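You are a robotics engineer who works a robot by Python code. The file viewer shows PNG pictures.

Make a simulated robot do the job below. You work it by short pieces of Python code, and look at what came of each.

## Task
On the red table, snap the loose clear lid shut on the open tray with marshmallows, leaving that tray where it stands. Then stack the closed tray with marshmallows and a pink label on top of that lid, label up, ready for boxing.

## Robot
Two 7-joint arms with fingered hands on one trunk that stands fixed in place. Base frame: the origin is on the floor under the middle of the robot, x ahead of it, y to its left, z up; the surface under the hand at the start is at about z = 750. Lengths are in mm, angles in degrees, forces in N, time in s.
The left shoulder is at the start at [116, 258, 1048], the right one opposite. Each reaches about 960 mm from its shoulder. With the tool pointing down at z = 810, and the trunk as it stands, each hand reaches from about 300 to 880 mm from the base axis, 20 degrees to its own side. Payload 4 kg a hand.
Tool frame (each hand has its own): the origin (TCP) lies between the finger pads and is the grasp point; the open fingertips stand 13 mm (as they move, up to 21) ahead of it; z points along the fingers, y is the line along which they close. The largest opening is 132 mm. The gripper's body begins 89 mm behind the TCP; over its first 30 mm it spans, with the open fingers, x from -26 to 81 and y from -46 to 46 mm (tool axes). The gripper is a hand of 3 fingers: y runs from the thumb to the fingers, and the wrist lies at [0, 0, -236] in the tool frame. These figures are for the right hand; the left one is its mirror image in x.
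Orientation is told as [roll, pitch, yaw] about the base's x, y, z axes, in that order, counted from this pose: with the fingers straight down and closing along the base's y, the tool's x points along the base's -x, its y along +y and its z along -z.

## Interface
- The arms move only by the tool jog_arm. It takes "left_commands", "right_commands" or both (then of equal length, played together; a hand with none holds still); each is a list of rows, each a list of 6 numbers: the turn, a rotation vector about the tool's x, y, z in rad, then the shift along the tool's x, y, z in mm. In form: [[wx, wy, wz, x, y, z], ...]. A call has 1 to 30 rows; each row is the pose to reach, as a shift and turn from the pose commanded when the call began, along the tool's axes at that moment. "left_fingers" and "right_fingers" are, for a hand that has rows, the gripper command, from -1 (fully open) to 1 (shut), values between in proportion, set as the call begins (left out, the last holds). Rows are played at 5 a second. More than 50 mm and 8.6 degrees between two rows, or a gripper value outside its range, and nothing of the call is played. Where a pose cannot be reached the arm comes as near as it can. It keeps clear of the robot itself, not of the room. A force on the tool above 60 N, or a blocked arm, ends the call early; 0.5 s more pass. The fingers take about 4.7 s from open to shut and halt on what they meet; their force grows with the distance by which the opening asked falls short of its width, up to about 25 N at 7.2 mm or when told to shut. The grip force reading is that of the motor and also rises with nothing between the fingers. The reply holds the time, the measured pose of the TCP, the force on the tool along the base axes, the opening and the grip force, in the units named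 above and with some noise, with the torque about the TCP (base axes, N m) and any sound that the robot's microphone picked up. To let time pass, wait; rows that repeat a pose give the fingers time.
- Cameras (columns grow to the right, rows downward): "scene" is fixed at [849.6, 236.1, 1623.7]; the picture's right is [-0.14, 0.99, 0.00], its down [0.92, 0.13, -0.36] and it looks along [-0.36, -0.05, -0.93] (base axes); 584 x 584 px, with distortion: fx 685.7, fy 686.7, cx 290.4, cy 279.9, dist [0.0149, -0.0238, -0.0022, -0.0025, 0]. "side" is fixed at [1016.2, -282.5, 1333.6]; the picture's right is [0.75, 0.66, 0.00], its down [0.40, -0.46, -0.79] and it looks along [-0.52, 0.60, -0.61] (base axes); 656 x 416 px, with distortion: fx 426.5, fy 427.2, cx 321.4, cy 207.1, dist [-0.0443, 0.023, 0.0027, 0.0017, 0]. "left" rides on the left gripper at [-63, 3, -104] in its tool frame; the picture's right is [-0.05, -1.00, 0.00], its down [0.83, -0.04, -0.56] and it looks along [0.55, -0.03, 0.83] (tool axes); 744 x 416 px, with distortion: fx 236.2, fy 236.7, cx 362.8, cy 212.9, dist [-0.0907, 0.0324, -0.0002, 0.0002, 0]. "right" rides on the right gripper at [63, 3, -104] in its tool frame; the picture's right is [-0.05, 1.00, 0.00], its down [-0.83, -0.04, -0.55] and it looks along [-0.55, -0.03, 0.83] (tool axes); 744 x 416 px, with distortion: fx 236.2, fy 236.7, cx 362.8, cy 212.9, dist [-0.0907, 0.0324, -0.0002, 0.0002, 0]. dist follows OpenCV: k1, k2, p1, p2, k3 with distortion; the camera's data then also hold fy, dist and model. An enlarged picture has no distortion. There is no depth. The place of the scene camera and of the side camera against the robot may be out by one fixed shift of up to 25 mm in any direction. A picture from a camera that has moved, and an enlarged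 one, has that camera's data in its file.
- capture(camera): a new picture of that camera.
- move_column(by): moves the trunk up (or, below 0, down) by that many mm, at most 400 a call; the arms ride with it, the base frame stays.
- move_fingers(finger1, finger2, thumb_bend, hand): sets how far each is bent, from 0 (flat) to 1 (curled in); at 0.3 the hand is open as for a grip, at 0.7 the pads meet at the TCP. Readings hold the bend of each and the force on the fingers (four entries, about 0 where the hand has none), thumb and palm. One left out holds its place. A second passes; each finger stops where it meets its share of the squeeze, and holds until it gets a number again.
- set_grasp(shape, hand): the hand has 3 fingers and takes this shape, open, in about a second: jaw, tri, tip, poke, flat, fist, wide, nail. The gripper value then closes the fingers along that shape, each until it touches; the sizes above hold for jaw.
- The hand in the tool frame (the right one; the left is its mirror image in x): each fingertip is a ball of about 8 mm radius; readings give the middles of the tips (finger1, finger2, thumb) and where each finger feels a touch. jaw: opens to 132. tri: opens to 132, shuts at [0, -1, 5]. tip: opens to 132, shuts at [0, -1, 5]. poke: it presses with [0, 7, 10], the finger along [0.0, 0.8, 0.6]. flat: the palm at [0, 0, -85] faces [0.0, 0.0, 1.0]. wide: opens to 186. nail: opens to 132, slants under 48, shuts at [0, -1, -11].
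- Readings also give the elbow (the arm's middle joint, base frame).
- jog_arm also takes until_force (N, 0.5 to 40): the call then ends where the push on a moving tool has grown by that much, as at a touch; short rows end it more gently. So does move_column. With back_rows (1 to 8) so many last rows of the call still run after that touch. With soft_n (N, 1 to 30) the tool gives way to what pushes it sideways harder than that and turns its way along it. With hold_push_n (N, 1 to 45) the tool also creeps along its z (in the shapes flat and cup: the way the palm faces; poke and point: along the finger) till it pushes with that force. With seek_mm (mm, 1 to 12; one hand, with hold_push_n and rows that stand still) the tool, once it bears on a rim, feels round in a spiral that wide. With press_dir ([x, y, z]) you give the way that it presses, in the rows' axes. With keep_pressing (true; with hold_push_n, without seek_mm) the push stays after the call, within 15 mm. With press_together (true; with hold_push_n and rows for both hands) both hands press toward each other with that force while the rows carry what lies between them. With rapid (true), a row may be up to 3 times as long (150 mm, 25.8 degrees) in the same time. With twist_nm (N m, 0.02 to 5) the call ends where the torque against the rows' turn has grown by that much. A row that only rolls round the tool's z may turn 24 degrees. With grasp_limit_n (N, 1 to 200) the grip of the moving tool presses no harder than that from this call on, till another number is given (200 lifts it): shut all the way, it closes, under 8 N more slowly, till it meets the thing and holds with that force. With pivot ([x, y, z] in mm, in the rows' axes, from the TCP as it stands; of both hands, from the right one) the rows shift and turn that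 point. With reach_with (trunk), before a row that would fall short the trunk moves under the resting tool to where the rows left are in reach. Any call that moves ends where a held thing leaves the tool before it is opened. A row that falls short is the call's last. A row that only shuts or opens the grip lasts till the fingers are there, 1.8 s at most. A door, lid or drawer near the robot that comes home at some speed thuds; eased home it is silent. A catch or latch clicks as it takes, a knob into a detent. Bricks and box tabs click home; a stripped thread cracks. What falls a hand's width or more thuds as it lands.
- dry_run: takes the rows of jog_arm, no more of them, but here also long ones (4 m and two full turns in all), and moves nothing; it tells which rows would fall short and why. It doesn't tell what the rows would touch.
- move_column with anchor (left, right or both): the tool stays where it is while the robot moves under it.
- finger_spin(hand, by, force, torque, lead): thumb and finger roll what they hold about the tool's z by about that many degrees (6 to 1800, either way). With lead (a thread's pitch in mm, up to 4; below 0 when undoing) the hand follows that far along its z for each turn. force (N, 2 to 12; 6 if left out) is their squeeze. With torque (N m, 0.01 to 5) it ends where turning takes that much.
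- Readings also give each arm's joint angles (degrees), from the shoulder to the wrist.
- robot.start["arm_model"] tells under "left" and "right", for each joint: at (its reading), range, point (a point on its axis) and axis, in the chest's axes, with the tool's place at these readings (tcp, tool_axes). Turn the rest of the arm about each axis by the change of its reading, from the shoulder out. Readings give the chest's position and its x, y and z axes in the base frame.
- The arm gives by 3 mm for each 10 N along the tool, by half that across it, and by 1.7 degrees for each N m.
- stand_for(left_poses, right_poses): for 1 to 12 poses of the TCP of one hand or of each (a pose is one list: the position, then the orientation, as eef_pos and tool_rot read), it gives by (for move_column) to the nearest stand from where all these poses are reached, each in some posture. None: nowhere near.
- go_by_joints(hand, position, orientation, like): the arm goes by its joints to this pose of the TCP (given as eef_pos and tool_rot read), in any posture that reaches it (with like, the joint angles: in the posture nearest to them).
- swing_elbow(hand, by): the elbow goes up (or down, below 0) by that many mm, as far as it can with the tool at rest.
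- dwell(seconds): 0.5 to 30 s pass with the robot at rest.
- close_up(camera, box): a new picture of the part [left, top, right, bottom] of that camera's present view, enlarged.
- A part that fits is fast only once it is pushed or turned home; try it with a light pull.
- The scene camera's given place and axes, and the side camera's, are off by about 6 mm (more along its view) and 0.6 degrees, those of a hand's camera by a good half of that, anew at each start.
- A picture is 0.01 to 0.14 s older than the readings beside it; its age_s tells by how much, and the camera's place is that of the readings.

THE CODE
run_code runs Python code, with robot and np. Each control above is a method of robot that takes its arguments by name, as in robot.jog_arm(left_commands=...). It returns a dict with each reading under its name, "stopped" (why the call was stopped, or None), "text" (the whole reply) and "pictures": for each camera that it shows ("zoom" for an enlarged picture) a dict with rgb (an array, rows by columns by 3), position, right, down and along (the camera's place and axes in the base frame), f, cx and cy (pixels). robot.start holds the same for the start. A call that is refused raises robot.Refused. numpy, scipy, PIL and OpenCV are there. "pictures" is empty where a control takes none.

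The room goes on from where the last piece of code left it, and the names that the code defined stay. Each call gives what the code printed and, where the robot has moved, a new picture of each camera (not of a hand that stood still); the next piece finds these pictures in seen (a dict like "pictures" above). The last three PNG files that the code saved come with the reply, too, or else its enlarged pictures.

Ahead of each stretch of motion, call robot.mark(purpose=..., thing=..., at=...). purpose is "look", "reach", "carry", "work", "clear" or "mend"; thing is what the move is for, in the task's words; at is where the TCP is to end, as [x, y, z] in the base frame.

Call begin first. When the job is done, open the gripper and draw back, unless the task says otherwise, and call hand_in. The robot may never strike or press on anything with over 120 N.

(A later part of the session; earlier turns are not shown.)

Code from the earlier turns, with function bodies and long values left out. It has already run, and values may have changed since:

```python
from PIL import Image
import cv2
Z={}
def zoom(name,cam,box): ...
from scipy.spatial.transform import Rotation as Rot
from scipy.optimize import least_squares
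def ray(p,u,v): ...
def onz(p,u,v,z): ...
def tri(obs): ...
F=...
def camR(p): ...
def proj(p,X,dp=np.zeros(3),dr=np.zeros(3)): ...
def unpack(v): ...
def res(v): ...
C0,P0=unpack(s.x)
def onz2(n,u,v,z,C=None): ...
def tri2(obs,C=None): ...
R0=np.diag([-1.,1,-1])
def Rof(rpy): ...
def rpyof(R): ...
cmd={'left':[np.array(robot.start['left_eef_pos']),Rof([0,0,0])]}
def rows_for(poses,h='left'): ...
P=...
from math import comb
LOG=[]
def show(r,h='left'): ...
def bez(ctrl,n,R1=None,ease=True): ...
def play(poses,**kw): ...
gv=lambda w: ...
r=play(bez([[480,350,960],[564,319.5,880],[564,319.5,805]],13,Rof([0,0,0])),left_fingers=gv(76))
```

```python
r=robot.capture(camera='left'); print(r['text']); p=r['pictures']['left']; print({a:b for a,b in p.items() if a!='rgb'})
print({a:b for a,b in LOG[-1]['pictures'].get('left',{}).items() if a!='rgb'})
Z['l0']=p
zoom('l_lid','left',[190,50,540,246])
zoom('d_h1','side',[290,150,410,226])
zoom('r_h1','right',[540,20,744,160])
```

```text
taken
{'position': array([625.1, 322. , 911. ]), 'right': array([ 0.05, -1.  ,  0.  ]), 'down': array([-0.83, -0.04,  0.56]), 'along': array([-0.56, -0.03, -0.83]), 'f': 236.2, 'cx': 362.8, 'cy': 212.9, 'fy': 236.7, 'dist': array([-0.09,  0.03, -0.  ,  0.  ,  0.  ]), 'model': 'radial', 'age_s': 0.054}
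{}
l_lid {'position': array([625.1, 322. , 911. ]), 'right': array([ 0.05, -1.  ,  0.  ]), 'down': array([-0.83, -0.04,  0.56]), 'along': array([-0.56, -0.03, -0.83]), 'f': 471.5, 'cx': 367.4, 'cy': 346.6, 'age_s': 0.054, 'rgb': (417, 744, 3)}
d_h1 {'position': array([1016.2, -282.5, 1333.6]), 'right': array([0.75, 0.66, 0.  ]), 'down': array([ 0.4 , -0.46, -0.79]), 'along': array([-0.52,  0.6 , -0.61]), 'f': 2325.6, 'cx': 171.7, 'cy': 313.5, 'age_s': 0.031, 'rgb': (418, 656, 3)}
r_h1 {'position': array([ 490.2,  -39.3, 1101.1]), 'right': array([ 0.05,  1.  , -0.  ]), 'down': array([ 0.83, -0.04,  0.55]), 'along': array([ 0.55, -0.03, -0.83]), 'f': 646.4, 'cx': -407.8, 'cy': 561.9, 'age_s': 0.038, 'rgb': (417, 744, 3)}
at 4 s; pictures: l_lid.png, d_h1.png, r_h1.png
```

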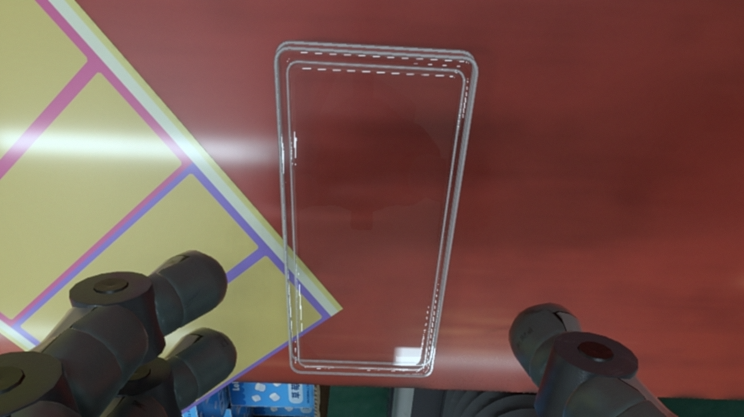

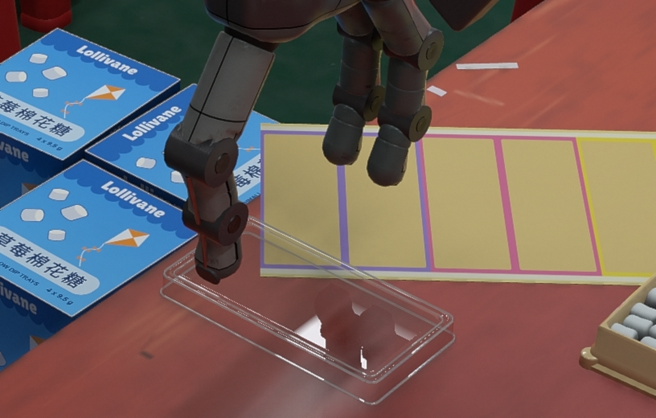

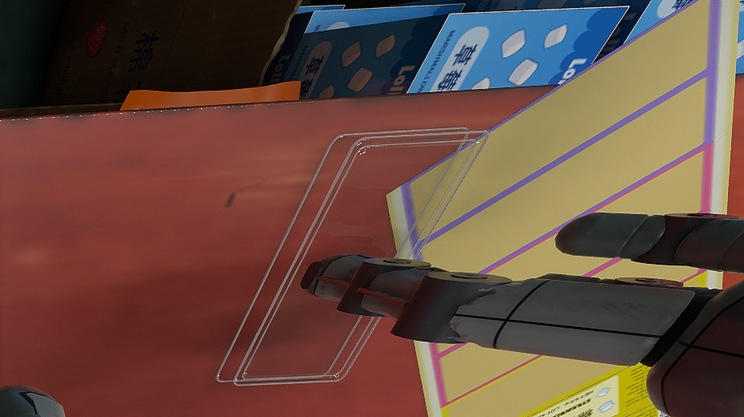

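```python
def tips(r):
    return np.array(r['left_eef_pos'])+np.array(r['left_fingertips'])@Rof(r['left_tool_rot']).T
T=tips(LOG[-1]);print(T)
C0['l']=(np.zeros(3),np.zeros(3))
def rrect(c,yaw,L,W,z,rad=3,n=6):
    pts=[]
    for k,(sx,sy) in enumerate([(1,1),(-1,1),(-1,-1),(1,-1)]):
        for a in np.linspace(k*np.pi/2,(k+1)*np.pi/2,n):
            pts.append([sx*(L/2-rad)+rad*np.cos(a),sy*(W/2-rad)+rad*np.sin(a),z])
    return np.array(pts)@Rot.from_euler('z',yaw,degrees=True).as_matrix().T+[c[0],c[1],0]
def overlay(n,loops=[],balls=[],C=None,sc=2):
    C=C or C0; p=Z[n]; im=cv2.resize(p['rgb'],None,fx=sc,fy=sc,interpolation=cv2.INTER_CUBIC)
    im=(255*(im/255.)**0.75).astype(np.uint8)
    cc=C.get(n,C.get(n[0]))
    for i,L in enumerate(loops):
        uv=(proj(p,L,*cc)+.5)*sc-.5
        cv2.polylines(im,[np.round(uv*16).astype(np.int32)],True,[(0,255,0),(0,255,255),(255,255,0),(0,0,255)][i%4],1,cv2.LINE_AA,4)
    for b in balls:
        uv=(proj(p,b,*cc)[0]+.5)*sc-.5; rr=8*p['f']/((b-p['position'])@p['along'])*sc
        cv2.circle(im,tuple(int(a) for a in np.round(uv)),int(rr),(0,255,0),1,cv2.LINE_AA)
    Image.fromarray(im).save('o_'+n+'.png')
loops=[rrect((564.3,319.6),0,111.5,58.3,751.5),rrect((564.3,319.6),0,109.6,56,761.6)]
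for n in ['l_lid','d_h1','r_h1']: overlay(n,loops,T)
```

```text
[[574.77 365.18 804.38]
 [550.87 364.12 804.22]
 [562.61 272.5  805.3 ]]
at 4 s; pictures: o_l_lid.png, o_d_h1.png, o_r_h1.png
```

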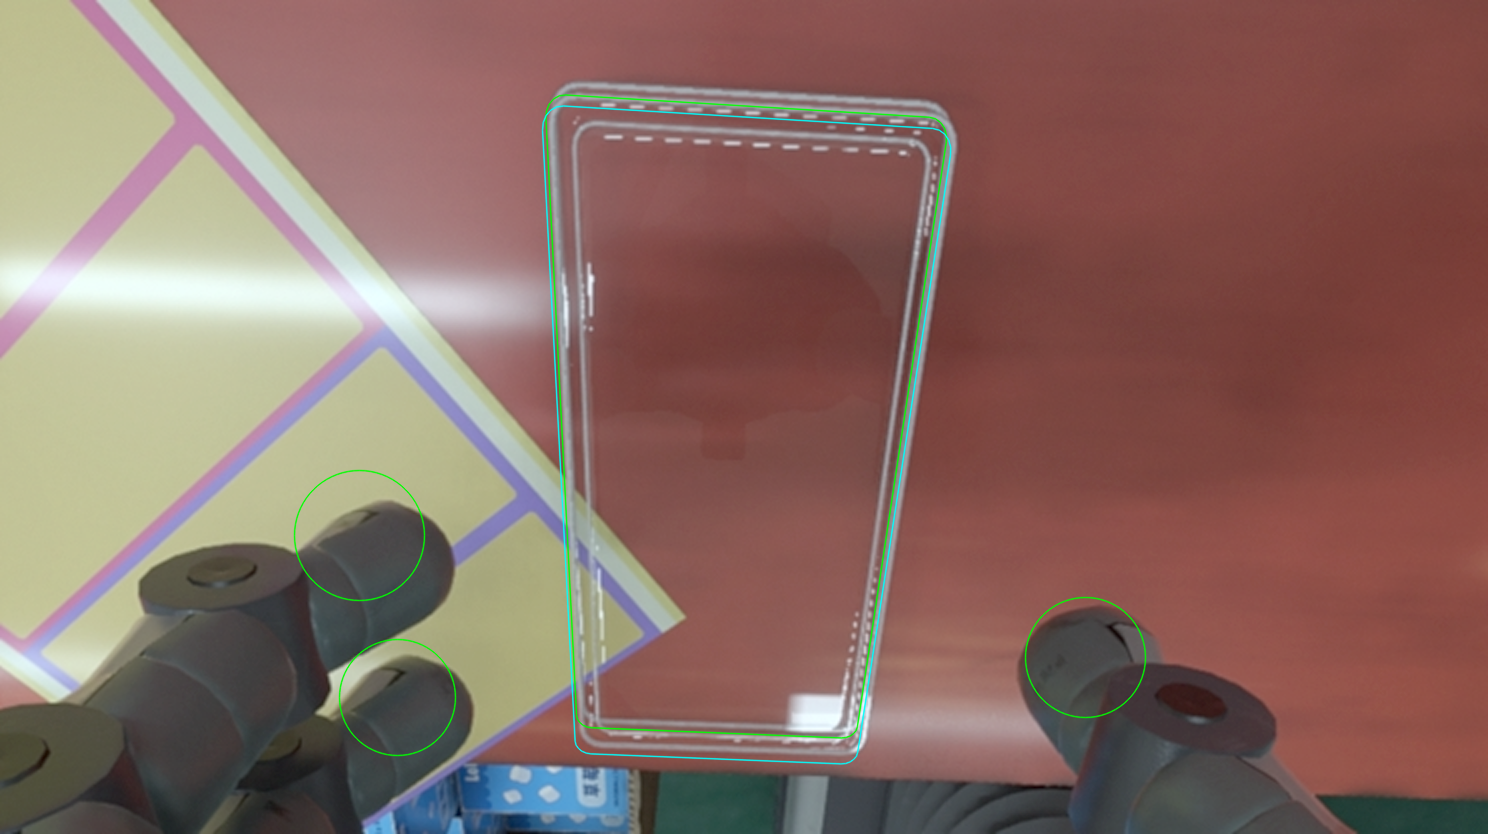

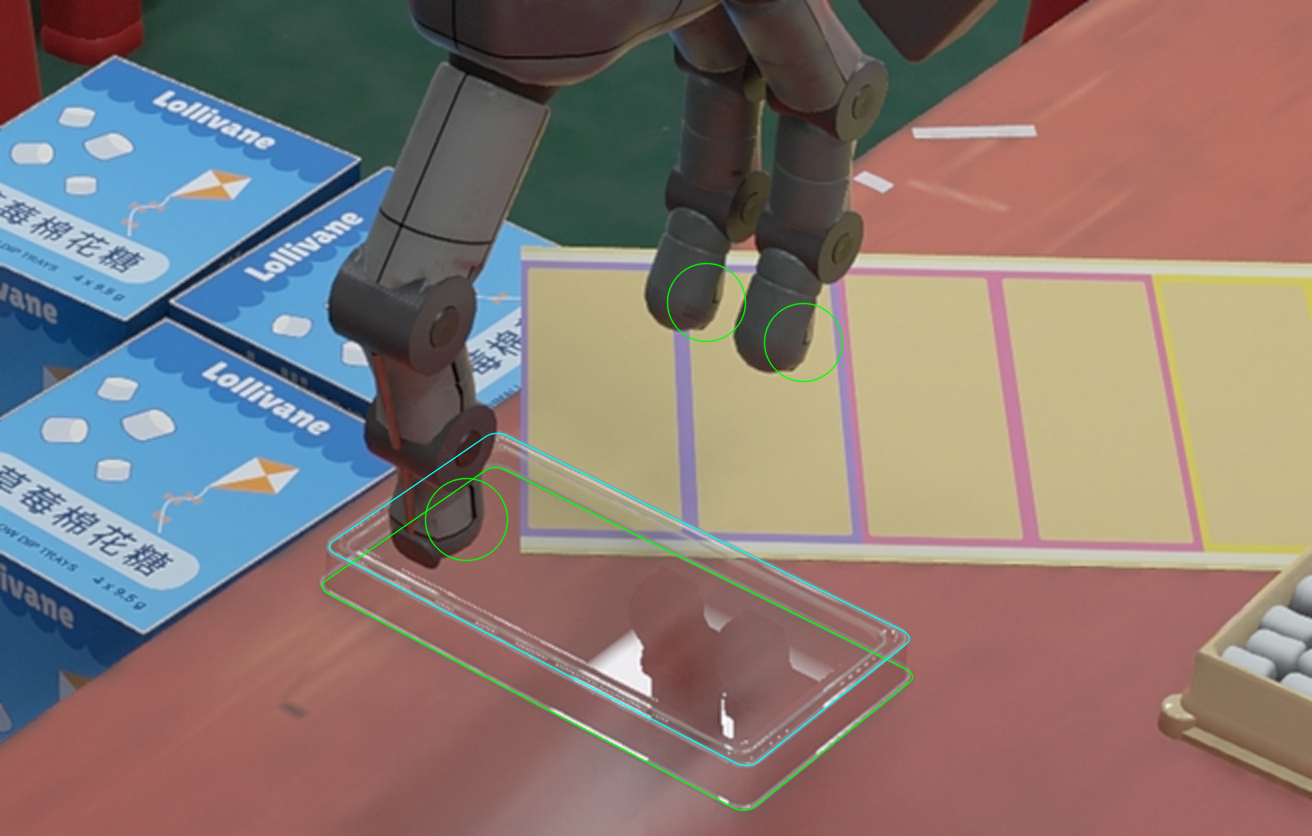

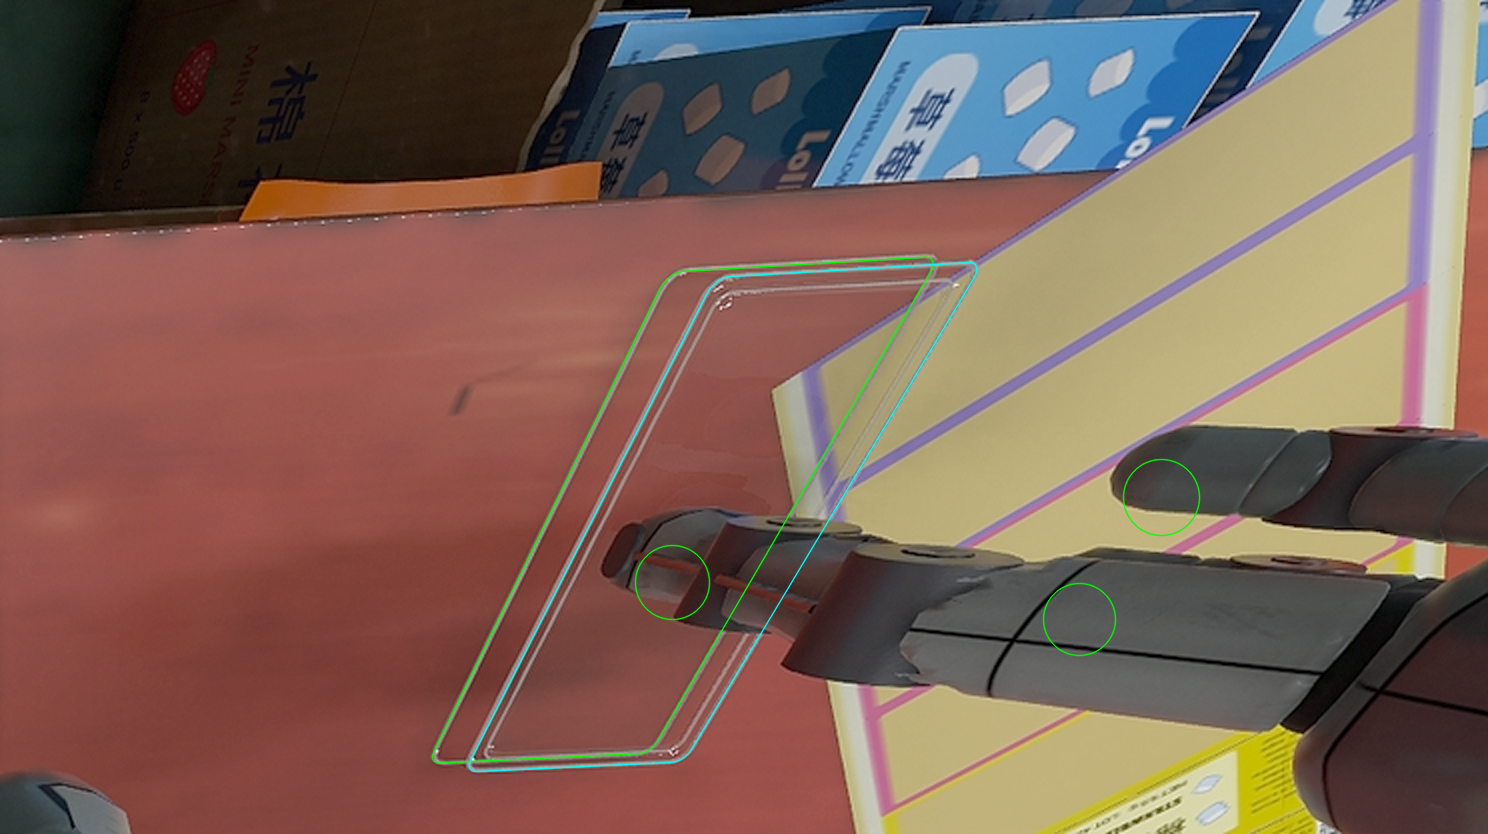

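```python
F['sheetc'].append(('l_lid',343,309))
F['lt_mm']=[('s_lid',192,56),('d_lid',90,137),('r_lid',383,62),('l_lid',432,376)]
F['lt_mp']=[('s_lid',419,84),('d_lid',236.5,36.5),('r_lid',553,54),('l_lid',289.5,371.5)]
F['lt_pm']=[('s_lid',148.5,489),('d_lid',450,327.5),('r_lid',221,380),('l_lid',479,56)]
F['lt_pp']=[('s_lid',386,520),('d_lid',591.5,212.5),('r_lid',365,374),('l_lid',274,45)]
K=[(T[0],'l_lid',196.5,281,5),(T[1],'l_lid',208.5,356,5),(T[2],'l_lid',544,336,5),(T[0],'d_h1',386.5,166.5,3),(T[1],'d_h1',341.5,146,3),(T[2],'d_h1',218.5,256,4),(T[1],'r_h1',575,237,4),(T[2],'r_h1',332.5,279,5)]
keys=list(F)
def unpack(v):
    sh=v[:3]; C={'s':(sh+v[3:6],v[6:9]),'d':(sh+v[9:12],v[12:15]),'r':(v[15:18],v[18:21]),'l':(v[21:24],v[24:27])}
    return C,v[27:].reshape(-1,3)
def res(v):
    C,P=unpack(v); r=[v[:3]/12,v[3:6]/5,v[6:9]/np.radians(.5),v[9:12]/5,v[12:15]/np.radians(.5),v[15:18]/3,v[18:21]/np.radians(.3),v[21:24]/2.5,v[24:27]/np.radians(.3)]
    for k,X in zip(keys,P):
        for n,u,w in F[k]:
            r.append((proj(Z[n],X,*C[n[0]])[0]-[u,w])/1.5)
    for X,n,u,w,sg in K: r.append((proj(Z[n],X,*C[n[0]])[0]-[u,w])/sg)
    D=dict(zip(keys,P))
    zc=np.mean([D[k][2] for k in D if k[:2]=='cf']); zt=np.mean([D[k][2] for k in D if k[:2]=='tf'])
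    r.append([(P[0,2]-750)/3,(P[1,2]-P[0,2])/0.5,(zc-zt)/0.3,(zt-P[1,2]-3.3)/1])
    return np.concatenate(r)
v0=np.concatenate([np.zeros(27)]+[tri(F[k])[0] for k in keys])
s=least_squares(res,v0,loss='soft_l1',x_scale='jac')
C0,P0=unpack(s.x); D=dict(zip(keys,P0))
for k in C0: print(k,C0[k][0],np.degrees(C0[k][1]))
for k,X in zip(keys,P0): print(k,X,[np.round(proj(Z[n],X,*C0[n[0]])[0]-[u,w],1).tolist() for n,u,w in F[k]])
for X,n,u,w,sg in K: print(n,proj(Z[n],X,*C0[n[0]])[0]-[u,w])
def rect(pre):
    a,b,c,d=[D[pre+'_'+k] for k in ['mm','mp','pm','pp']]; ex=(c+d-a-b)/2; ey=(b+d-a-c)/2
    print(pre,(a+b+c+d)/4,'yaw',np.degrees(np.arctan2(ex[1],ex[0])).round(2),np.degrees(np.arctan2(-ey[0],ey[1])).round(2),np.linalg.norm(ex).round(1),np.linalg.norm(ey).round(1))
for k in ['lt','tt','tf','cf']: rect(k)
```

```text
s [ 0.29 -6.29 20.08] [ 0.02 -0.39  0.1 ]
d [ 1.94 -6.58  4.62] [-0.18  0.44 -0.11]
r [ 4.07  2.06 -0.31] [-0.13 -0.2  -0.29]
l [2.9  2.41 1.  ] [ 0.07 -0.16  0.14]
sheetc [538.27 329.77 751.3 ] [[-0.3, -0.2], [-0.1, -0.2], [-0.4, -0.4], [-0.9, -0.8]]
spot [537.05 258.61 751.19] [[-0.2, 0.3], [-0.1, 0.1], [0.4, -0.2]]
tf_mm [673.65 371.25 753.8 ] [[-0.1, -0.2], [-0.1, 1.2], [0.8, 0.3]]
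tf_mp [671.22 427.43 753.95] [[1.0, -1.5], [-0.9, 1.0]]
tf_pm [782.29 376.03 753.67] [[-0.0, -0.1], [0.1, 0.0]]
tf_pp [780.91 431.05 754.51] [[0.1, 0.7], [-0.7, -0.2]]
tt_mm [674.91 373.09 770.02] [[1.1, 0.4], [-1.4, -0.9], [-1.0, 0.4]]
tt_mp [673.24 426.05 768.9 ] [[-1.0, 1.7], [0.0, -0.2], [0.7, -1.2]]
tt_pm [781.38 377.22 770.42] [[0.1, 0.8], [-0.9, -0.2]]
tt_pp [779.34 429.8  769.78] [[-0.1, -1.1], [1.1, 0.2], [-0.2, 0.1]]
cf_mp [678.47  38.69 753.22] [[-0.4, 0.1], [0.5, -0.2]]
cf_mm [678.98 -16.74 753.65] [[-0.0, -0.1], [-0.0, 0.1]]
cf_pm [789.33 -15.28 754.75] [[-0.5, -1.1], [1.0, 0.4], [0.5, 0.0]]
cf_pp [787.62  40.54 754.14] [[0.2, 1.1], [-1.3, -0.5]]
lab1 [721.97  -8.5  771.8 ] [[-0.4, -0.0], [0.5, -0.2], [-0.0, -0.5]]
lab2 [714.34  24.85 771.94] [[0.6, -0.2], [-0.4, 0.3], [-0.1, 0.6]]
lab3 [726.3   25.89 771.91] [[0.5, 0.1], [-0.7, 0.2], [0.0, 0.6]]
lt_mm [514.14 293.41 761.37] [[0.1, -0.1], [-0.4, -0.2], [-0.6, 1.0], [-1.5, 0.9]]
lt_mp [514.25 349.41 761.37] [[0.2, 1.2], [-0.4, 0.1], [0.7, -0.5], [1.0, -0.2]]
lt_pm [623.94 293.41 761.09] [[-0.0, -0.6], [2.0, 0.3], [0.1, -0.8], [0.7, 0.3]]
lt_pp [623.85 349.26 761.95] [[-0.6, -1.2], [2.1, -0.7], [-2.2, -0.7], [-0.4, -0.0]]
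l_lid [-2.61 -3.05]
l_lid [2.76 0.09]
l_lid [ 4.62 -0.11]
d_h1 [2.31 1.78]
d_h1 [-0.88  2.11]
d_h1 [1.72 0.24]
r_h1 [ 9.69 -0.6 ]
r_h1 [5.22 0.46]
lt [569.05 321.37 761.44] yaw -0.04 -0.01 109.7 55.9
tt [727.22 401.54 769.78] yaw 2.12 2.01 106.4 52.8
tf [727.02 401.44 753.98] yaw 2.2 1.96 109.2 55.6
cf [733.6   11.8  753.94] yaw 0.86 1.14 109.8 55.6
at 4 s; pictures: none, as the robot has not moved
```

```python
cmd['left']=[np.array(LOG[-1]['left_eef_pos']),Rof([0,0,0])]
robot.mark(purpose='reach',thing='loose clear lid',at=[569,321.5,765])
Rg=Rof([0,0,0])
r=play(bez([[569,321.5,800],[569,321.5,790],[569,321.5,770]],5,Rg))
r=play([([569,321.5,z],Rg) for z in np.arange(769,759.9,-0.8)],until_force=2.0)
```

```text
t 5.1 stopped: None
   left_eef_pos: [569.5, 323.1, 766.1]
   left_tool_rot: [-0.1, 0.2, 0.0]
   left_force: [-0.1, 0.3, -1.2]
   left_torque: [0.01, 0.0, -0.01]
   left_grip_width: 76.7
   left_grasp_force: 0.2
   left_shape: jaw
   left_bend: [0.47, 0.47, 0.47]
   left_finger forces: [0.0, 0.0, 0.1, 0.0, 0.1, 0.0]
   left_fingertips: [[-11.8, 45.7, 5.2], [12.1, 44.6, 5.4], [0.2, -47.0, 4.3]]
   left_joint angles: [-23.6, 133.9, 18.3, 102.6, -61.0, 54.9, -63.2]
   left_elbow: [300.9, 493.9, 1210.3]
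   left joints allow a turn about the tool's z of: [110.0, -240.0]
   chest position: [84.0, 1.4, 1060.3]
t 6.6 stopped: stopped in row 5 (left hand): the force on the tool changed by as much as was asked; the commanded pose now lies on the row's line, as far along as the tool got
   left_eef_pos: [570.6, 321.8, 764.1]
   left_tool_rot: [-0.1, 0.1, 0.0]
   left_force: [-0.2, 0.9, -0.1]
   left_torque: [-0.02, -0.02, 0.01]
   left_grip_width: 76.9
   left_grasp_force: 0.1
   left_shape: jaw
   left_bend: [0.47, 0.47, 0.47]
   left_finger forces: [0.3, 0.0, 0.0, 0.0, 0.0, 0.0]
   left_fingertips: [[-11.8, 45.9, 5.4], [12.4, 45.6, 5.1], [0.2, -47.0, 4.3]]
   left_joint angles: [-23.8, 134.1, 18.3, 102.6, -61.1, 54.7, -63.1]
   left_elbow: [300.7, 492.0, 1206.4]
   left joints allow a turn about the tool's z of: [110.0, -240.0]
   chest position: [84.0, 1.3, 1060.2]
   stopped in row 5 (left hand): the force on the tool changed by as much as was asked; the commanded pose now lies on the row's line, as far along as the tool got
at 7 s; pictures: scene, left, side
```

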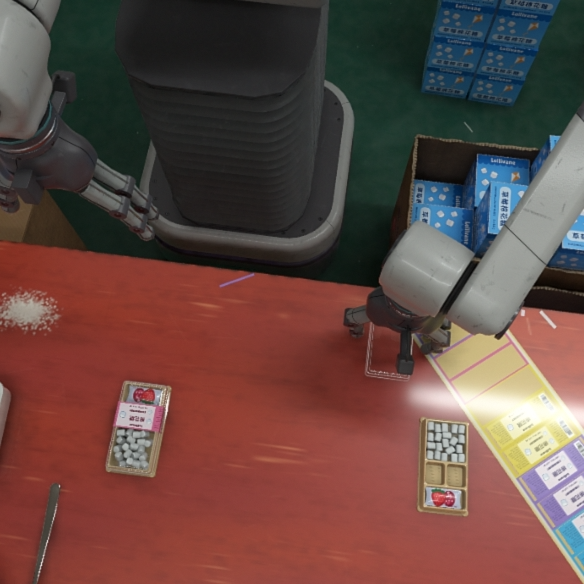

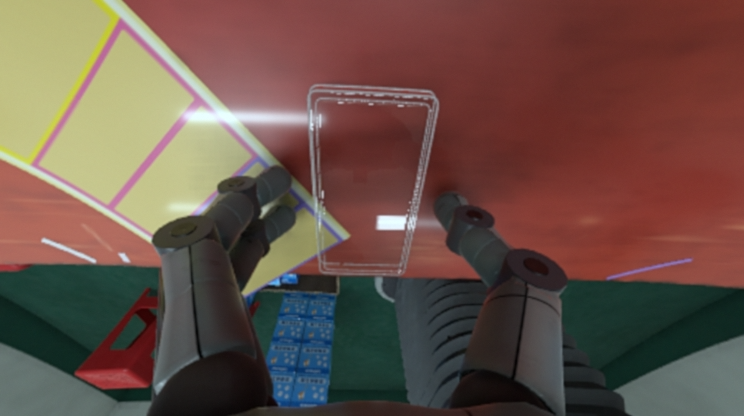

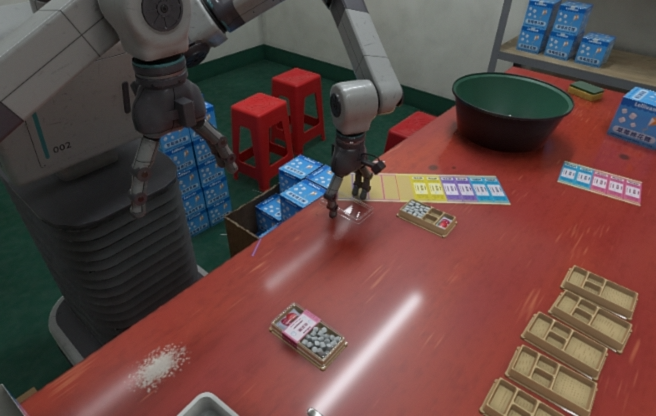

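```python
zoom('l_g','left',[200,70,540,290])
zoom('d_g','side',[310,180,390,232])
zoom('r_g','right',[540,50,720,160])
T=tips(LOG[-1]);print(T)
loops=[rrect((569.05,321.4),0,111.5,58.3,751.3),rrect((569.05,321.4),0,109.7,56,761.4)]
for n in ['l_g','d_g','r_g']: overlay(n,loops,T)
```

```text
l_g {'position': array([632.3, 324.6, 867.6]), 'right': array([ 0.05, -1.  ,  0.  ]), 'down': array([-0.83, -0.04,  0.56]), 'along': array([-0.56, -0.03, -0.83]), 'f': 423.7, 'cx': 358.0, 'cy': 271.4, 'age_s': 0.051, 'rgb': (417, 744, 3)}
d_g {'position': array([1016.2, -282.5, 1333.6]), 'right': array([0.75, 0.66, 0.  ]), 'down': array([ 0.4 , -0.46, -0.79]), 'along': array([-0.52,  0.6 , -0.61]), 'f': 3426.9, 'cx': 97.7, 'cy': 218.0, 'age_s': 0.029, 'rgb': (418, 656, 3)}
r_g {'position': array([ 490.3,  -39.2, 1100.9]), 'right': array([ 0.05,  1.  , -0.  ]), 'down': array([ 0.83, -0.04,  0.55]), 'along': array([ 0.55, -0.03, -0.83]), 'f': 827.4, 'cx': -595.3, 'cy': 606.3, 'age_s': 0.036, 'rgb': (417, 744, 3)}
[[582.39 367.69 758.6 ]
 [558.19 367.39 758.94]
 [570.39 274.79 759.88]]
at 7 s; pictures: o_l_g.png, o_d_g.png, o_r_g.png
```

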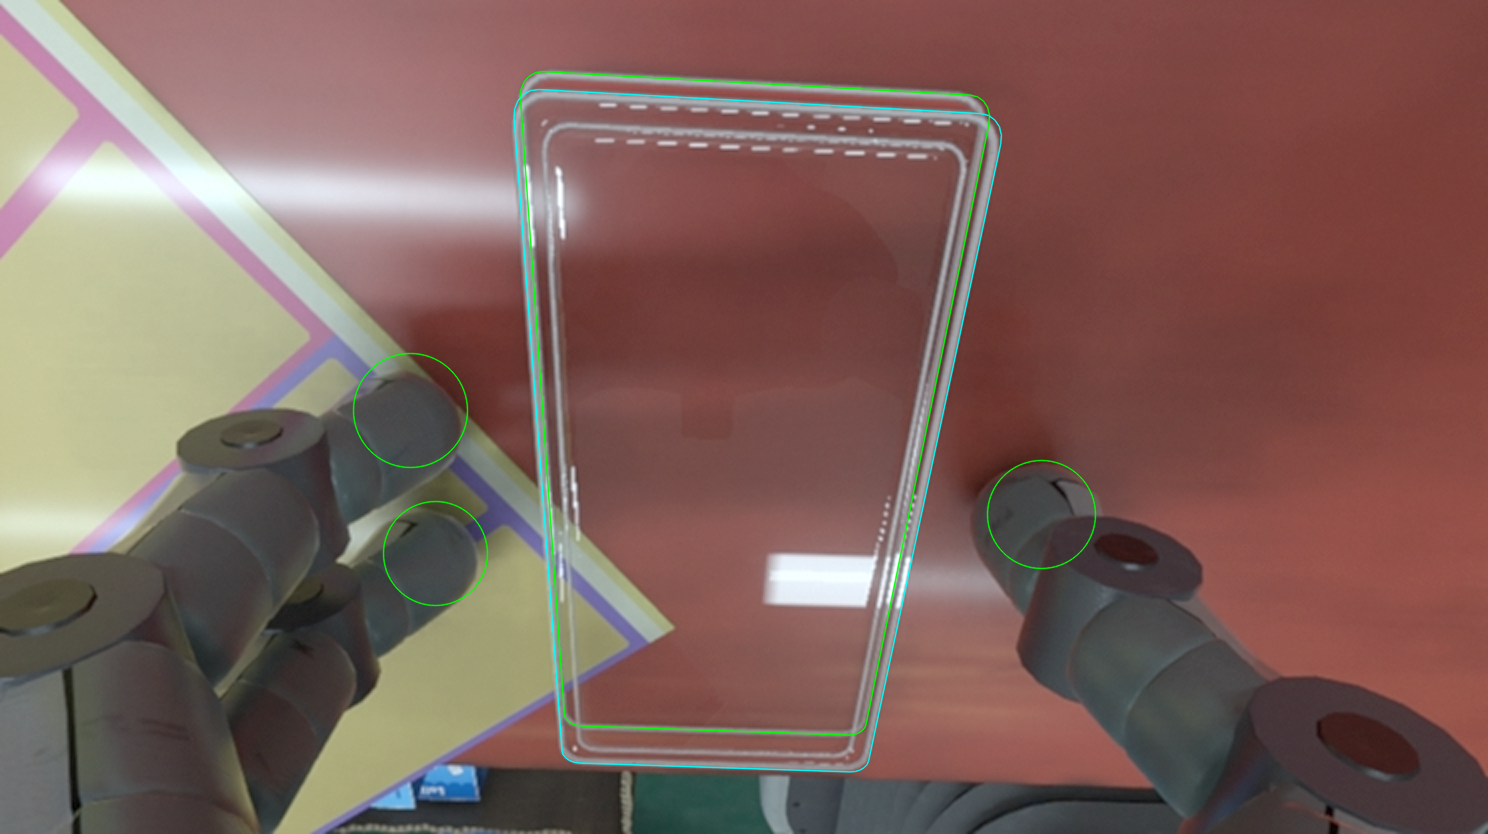

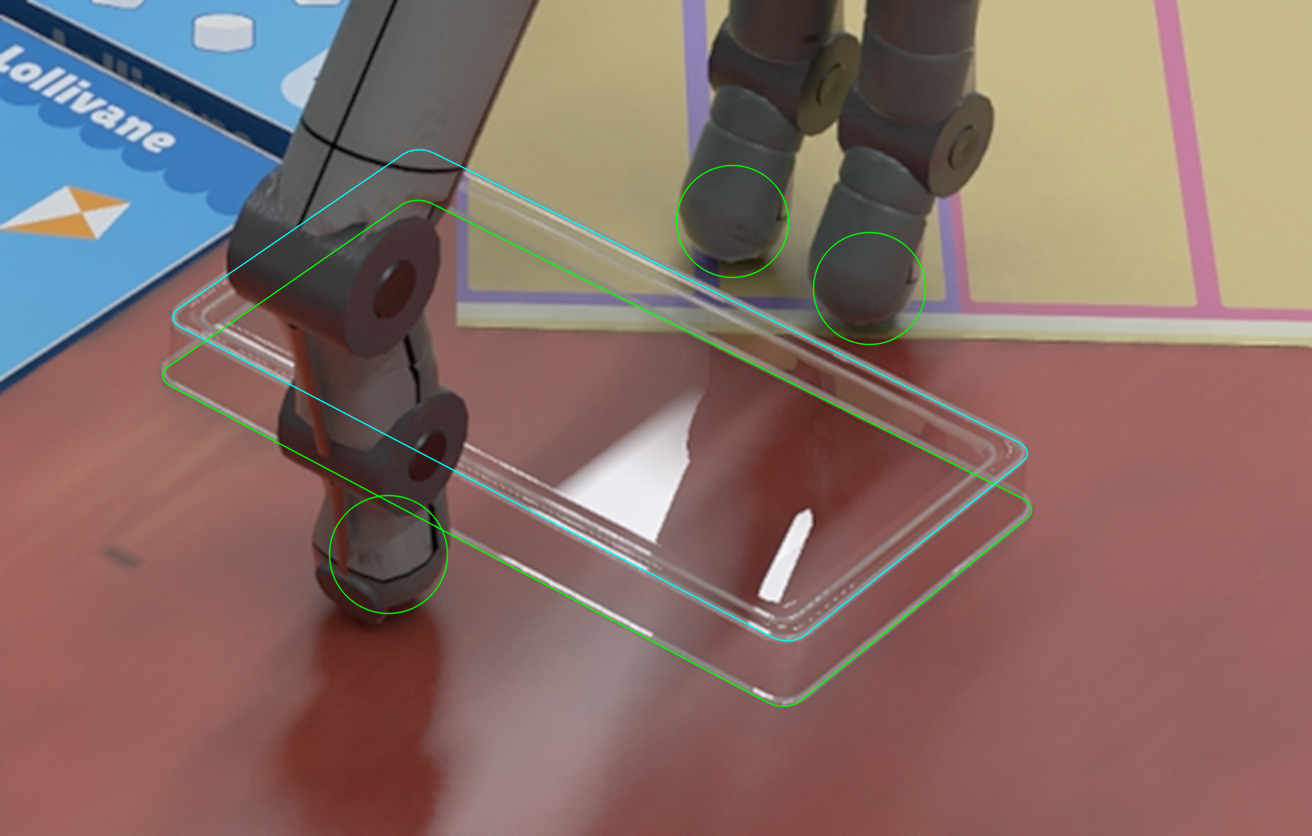

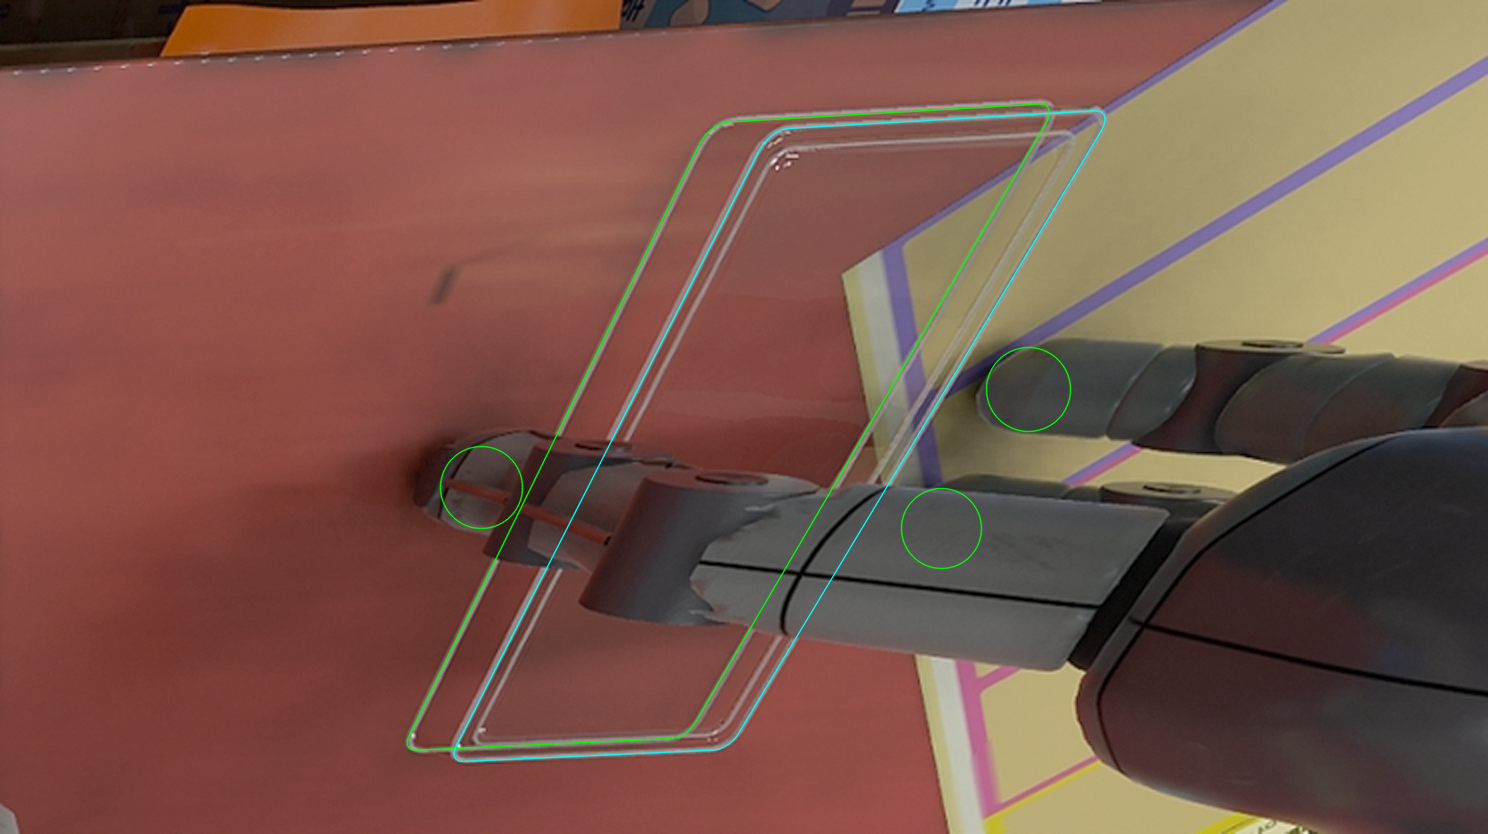

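```python
robot.mark(purpose='reach',thing='loose clear lid',at=[570.3,321.8,764.5])
r=play([([570.3,321.8,764.5],Rg)]*5,left_fingers=1.0,grasp_limit_n=8)
```

```text
t 9.0 stopped: None
   left_eef_pos: [569.4, 320.3, 767.3]
   left_tool_rot: [-0.2, 0.1, 0.0]
   left_force: [0.6, -0.5, 1.6]
   left_mean force: [0.1, -0.39, 1.05]
   left_torque: [-0.02, 0.04, 0.02]
   left_grip_width: 52.0
   left_grasp_force: 8.5
   left_shape: jaw
   left_bend: [0.55, 0.55, 0.54]
   left_finger forces: [3.8, 3.9, 0.0, 0.1, 7.6, 0.1]
   left_fingertips: [[-12.0, 34.2, 5.6], [11.5, 34.5, 4.4], [0.3, -36.4, 3.6]]
   left_touch: [[-11.7, 27.8, 4.8], [12.2, 27.5, 5.2], [-0.5, -29.4, 5.8]]
   left_joint angles: [-23.6, 134.0, 18.3, 102.6, -61.0, 54.8, -63.1]
   left_elbow: [298.8, 496.4, 1207.0]
   left joints allow a turn about the tool's z of: [110.0, -240.0]
   chest position: [83.9, 1.3, 1060.3]
at 9 s; pictures: scene, left, side
```

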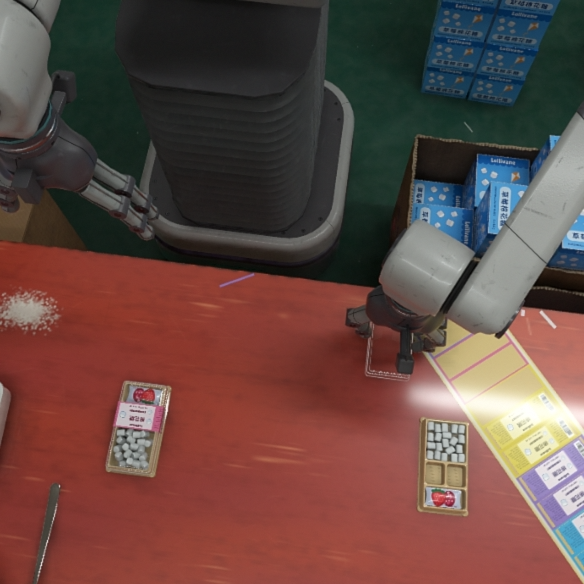

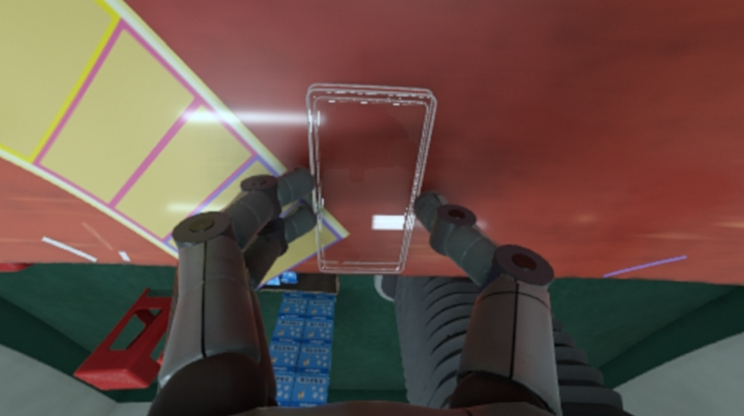

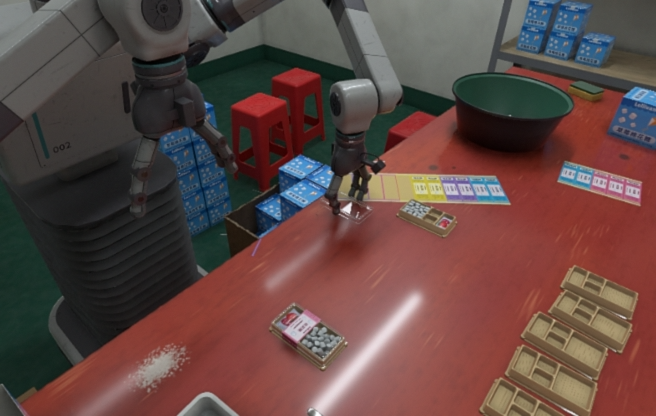

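```python
RCT=Rof([0,0,0]).T@camR(robot.start['pictures']['left'])
print(RCT)
def pose():
    p=robot.capture(camera='left')['pictures']['left']; R=camR(p)@RCT.T
    return np.array(p['position'])-R@np.array([-63,3,-104.]),R
for i in range(3):
    p,R=pose(); print(p,rpyof(R))
print([np.round(np.array(l['right_eef_pos']),1).tolist() for l in LOG])
zoom('l_g2','left',[200,70,540,290])
zoom('d_g2','side',[310,180,390,232])
zoom('r_g2','right',[540,50,720,160])
for n in ['l_g2','d_g2','r_g2']: overlay(n,loops)
```

```text
[[-0.05  0.83  0.55]
 [-1.   -0.04 -0.03]
 [-0.   -0.56  0.83]]
[569.03 322.17 765.15] [-0.25  0.04 -0.02]
[569.03 322.17 765.15] [-0.25  0.04 -0.02]
[569.03 322.17 765.15] [-0.25  0.04 -0.02]
[[554.0, -42.6, 998.1], [553.9, -42.5, 998.1], [554.1, -42.6, 997.9], [554.0, -42.6, 998.0]]
l_g2 {'position': array([632.1, 325.6, 869.1]), 'right': array([ 0.05, -1.  ,  0.  ]), 'down': array([-0.83, -0.04,  0.56]), 'along': array([-0.55, -0.03, -0.83]), 'f': 423.7, 'cx': 358.0, 'cy': 271.4, 'age_s': 0.027, 'rgb': (417, 744, 3)}
d_g2 {'position': array([1016.2, -282.5, 1333.6]), 'right': array([0.75, 0.66, 0.  ]), 'down': array([ 0.4 , -0.46, -0.79]), 'along': array([-0.52,  0.6 , -0.61]), 'f': 3426.9, 'cx': 97.7, 'cy': 218.0, 'age_s': 0.038, 'rgb': (418, 656, 3)}
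r_g2 {'position': array([ 490.2,  -39.3, 1101. ]), 'right': array([ 0.05,  1.  , -0.  ]), 'down': array([ 0.83, -0.04,  0.55]), 'along': array([ 0.55, -0.03, -0.83]), 'f': 827.4, 'cx': -595.3, 'cy': 606.3, 'age_s': 0.045, 'rgb': (417, 744, 3)}
at 9 s; pictures: o_l_g2.png, o_d_g2.png, o_r_g2.png
```

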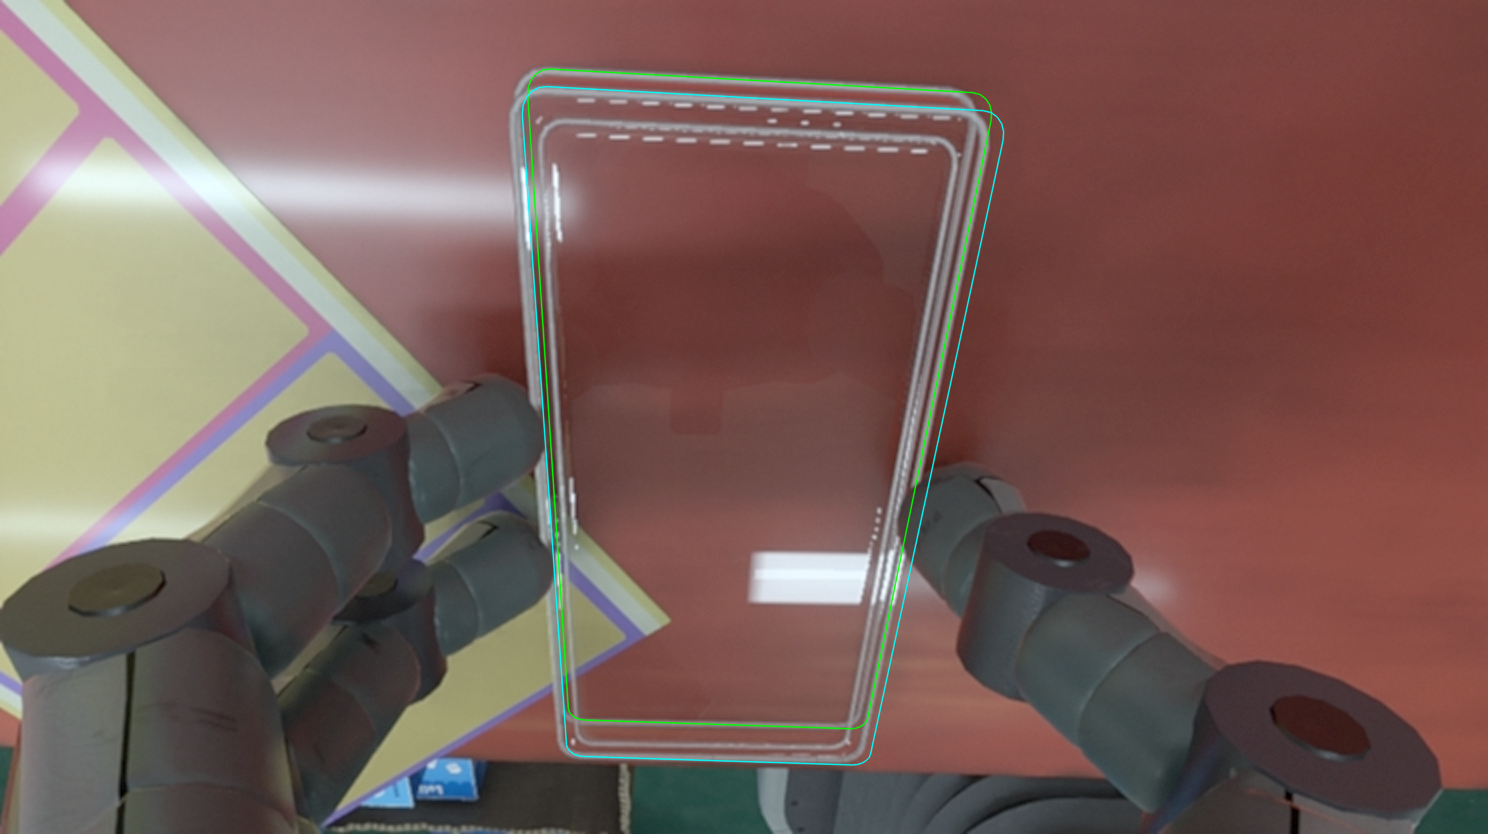

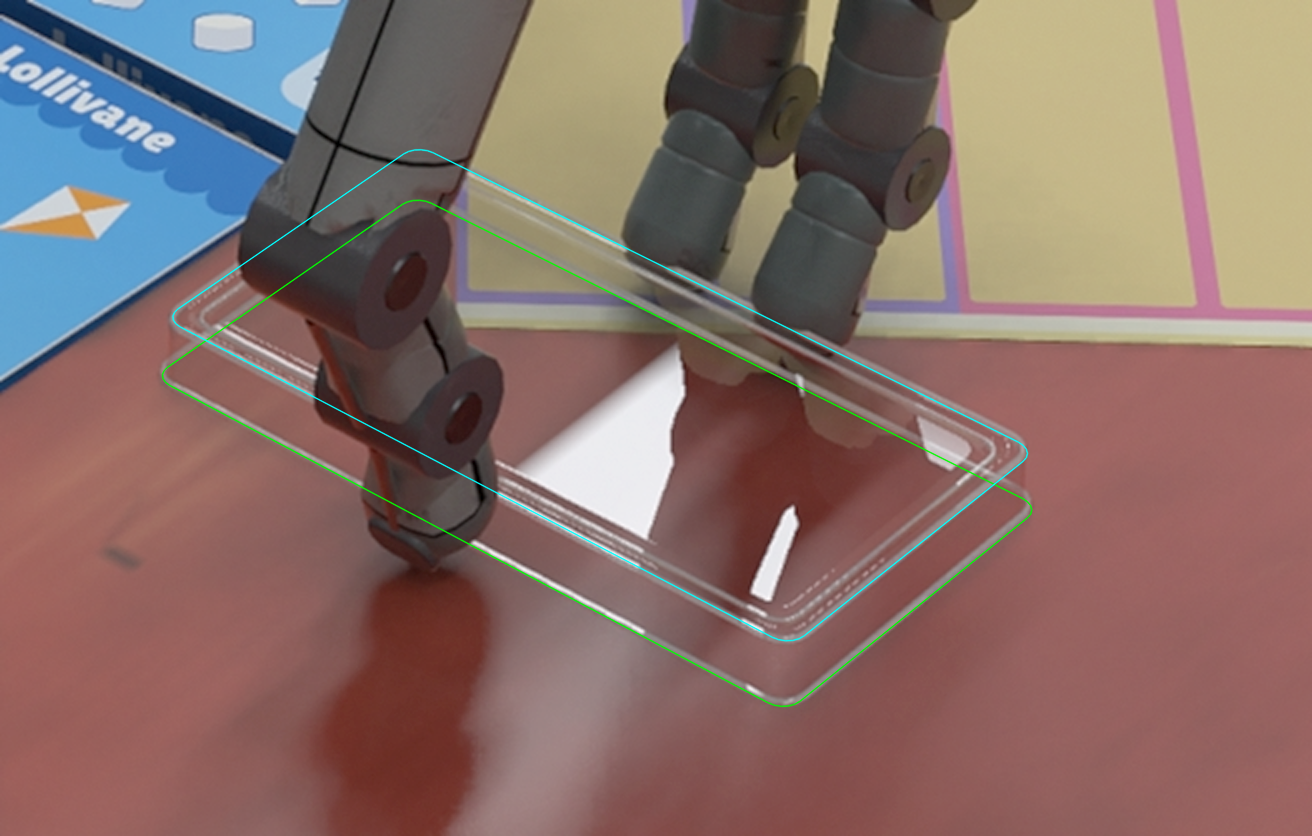

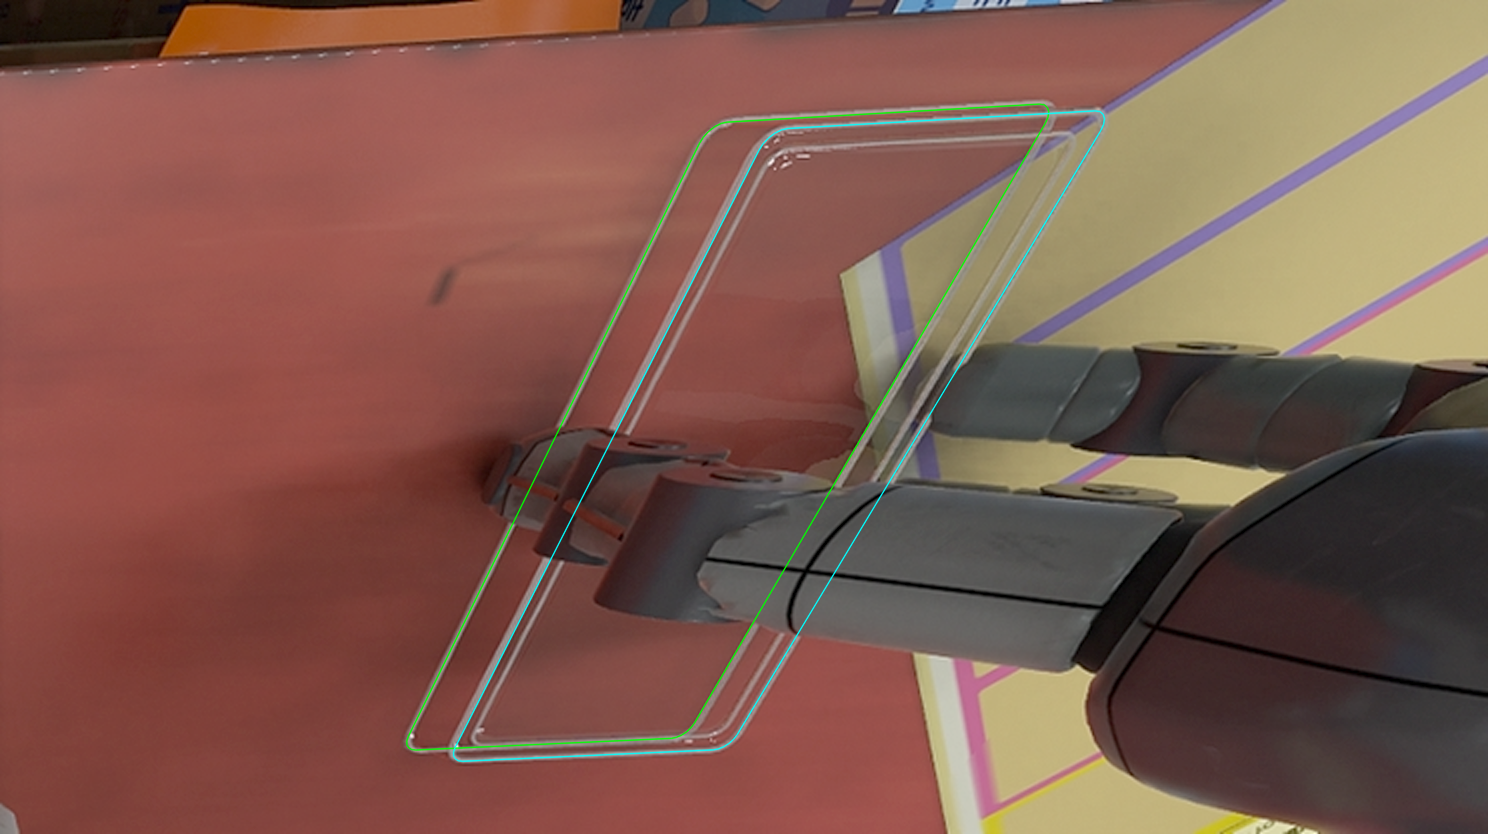

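```python
p0=cmd['left'][0].copy(); d=np.array([158.05,80.1,0])
Rt=Rof([0,0,2.1])
robot.mark(purpose='carry',thing='loose clear lid',at=[728,402,775])
r=play(bez([p0+[0,0,62],p0+d+[0,0,62],p0+d+[0,0,29]],16,Rt))
p,R=pose(); print(p,rpyof(R))
zoom('l_t1','left',[200,70,540,290])
zoom('d_t1','side',[385,180,475,240])
zoom('r_t1','right',[570,160,720,245])
```

```text
t 12.8 stopped: None
   left_eef_pos: [725.0, 400.7, 794.5]
   left_tool_rot: [-0.1, -0.2, 2.1]
   left_force: [-0.1, -0.4, -0.3]
   left_torque: [0.01, 0.02, 0.03]
   left_grip_width: 43.7
   left_grasp_force: 8.0
   left_shape: jaw
   left_bend: [0.58, 0.58, 0.56]
   left_finger forces: [3.3, 3.3, 0.1, 0.0, 6.8, 0.1]
   left_fingertips: [[-12.1, 28.5, 5.2], [11.8, 28.4, 5.2], [-0.1, -31.0, 3.5]]
   left_touch: [[-11.1, 22.1, 6.1], [11.6, 22.7, 5.7], [-1.1, -32.9, 13.0]]
   left_joint angles: [-43.2, 140.9, 29.9, 62.2, -48.8, 67.6, -84.9]
   left_elbow: [369.8, 461.0, 1153.9]
   left joints allow a turn about the tool's z of: [90.0, -260.0]
   chest position: [82.8, 1.8, 1061.1]
[727.35 401.28 792.32] [ 0.   -0.17  2.03]
l_t1 {'position': array([789.9, 406.5, 896.5]), 'right': array([ 0.09, -1.  ,  0.  ]), 'down': array([-0.83, -0.07,  0.55]), 'along': array([-0.55, -0.05, -0.83]), 'f': 423.7, 'cx': 358.0, 'cy': 271.4, 'age_s': 0.055, 'rgb': (417, 744, 3)}
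d_t1 {'position': array([1016.2, -282.5, 1333.6]), 'right': array([0.75, 0.66, 0.  ]), 'down': array([ 0.4 , -0.46, -0.79]), 'along': array([-0.52,  0.6 , -0.61]), 'f': 2963.9, 'cx': -429.0, 'cy': 189.7, 'age_s': 0.033, 'rgb': (418, 656, 3)}
r_t1 {'position': array([ 490.3,  -39.3, 1101.1]), 'right': array([ 0.05,  1.  , -0.  ]), 'down': array([ 0.83, -0.04,  0.55]), 'along': array([ 0.55, -0.03, -0.83]), 'f': 1089.3, 'cx': -980.1, 'cy': 258.9, 'age_s': 0.04, 'rgb': (417, 744, 3)}
at 13 s; pictures: scene, left, side, l_t1.png, d_t1.png, r_t1.png
```

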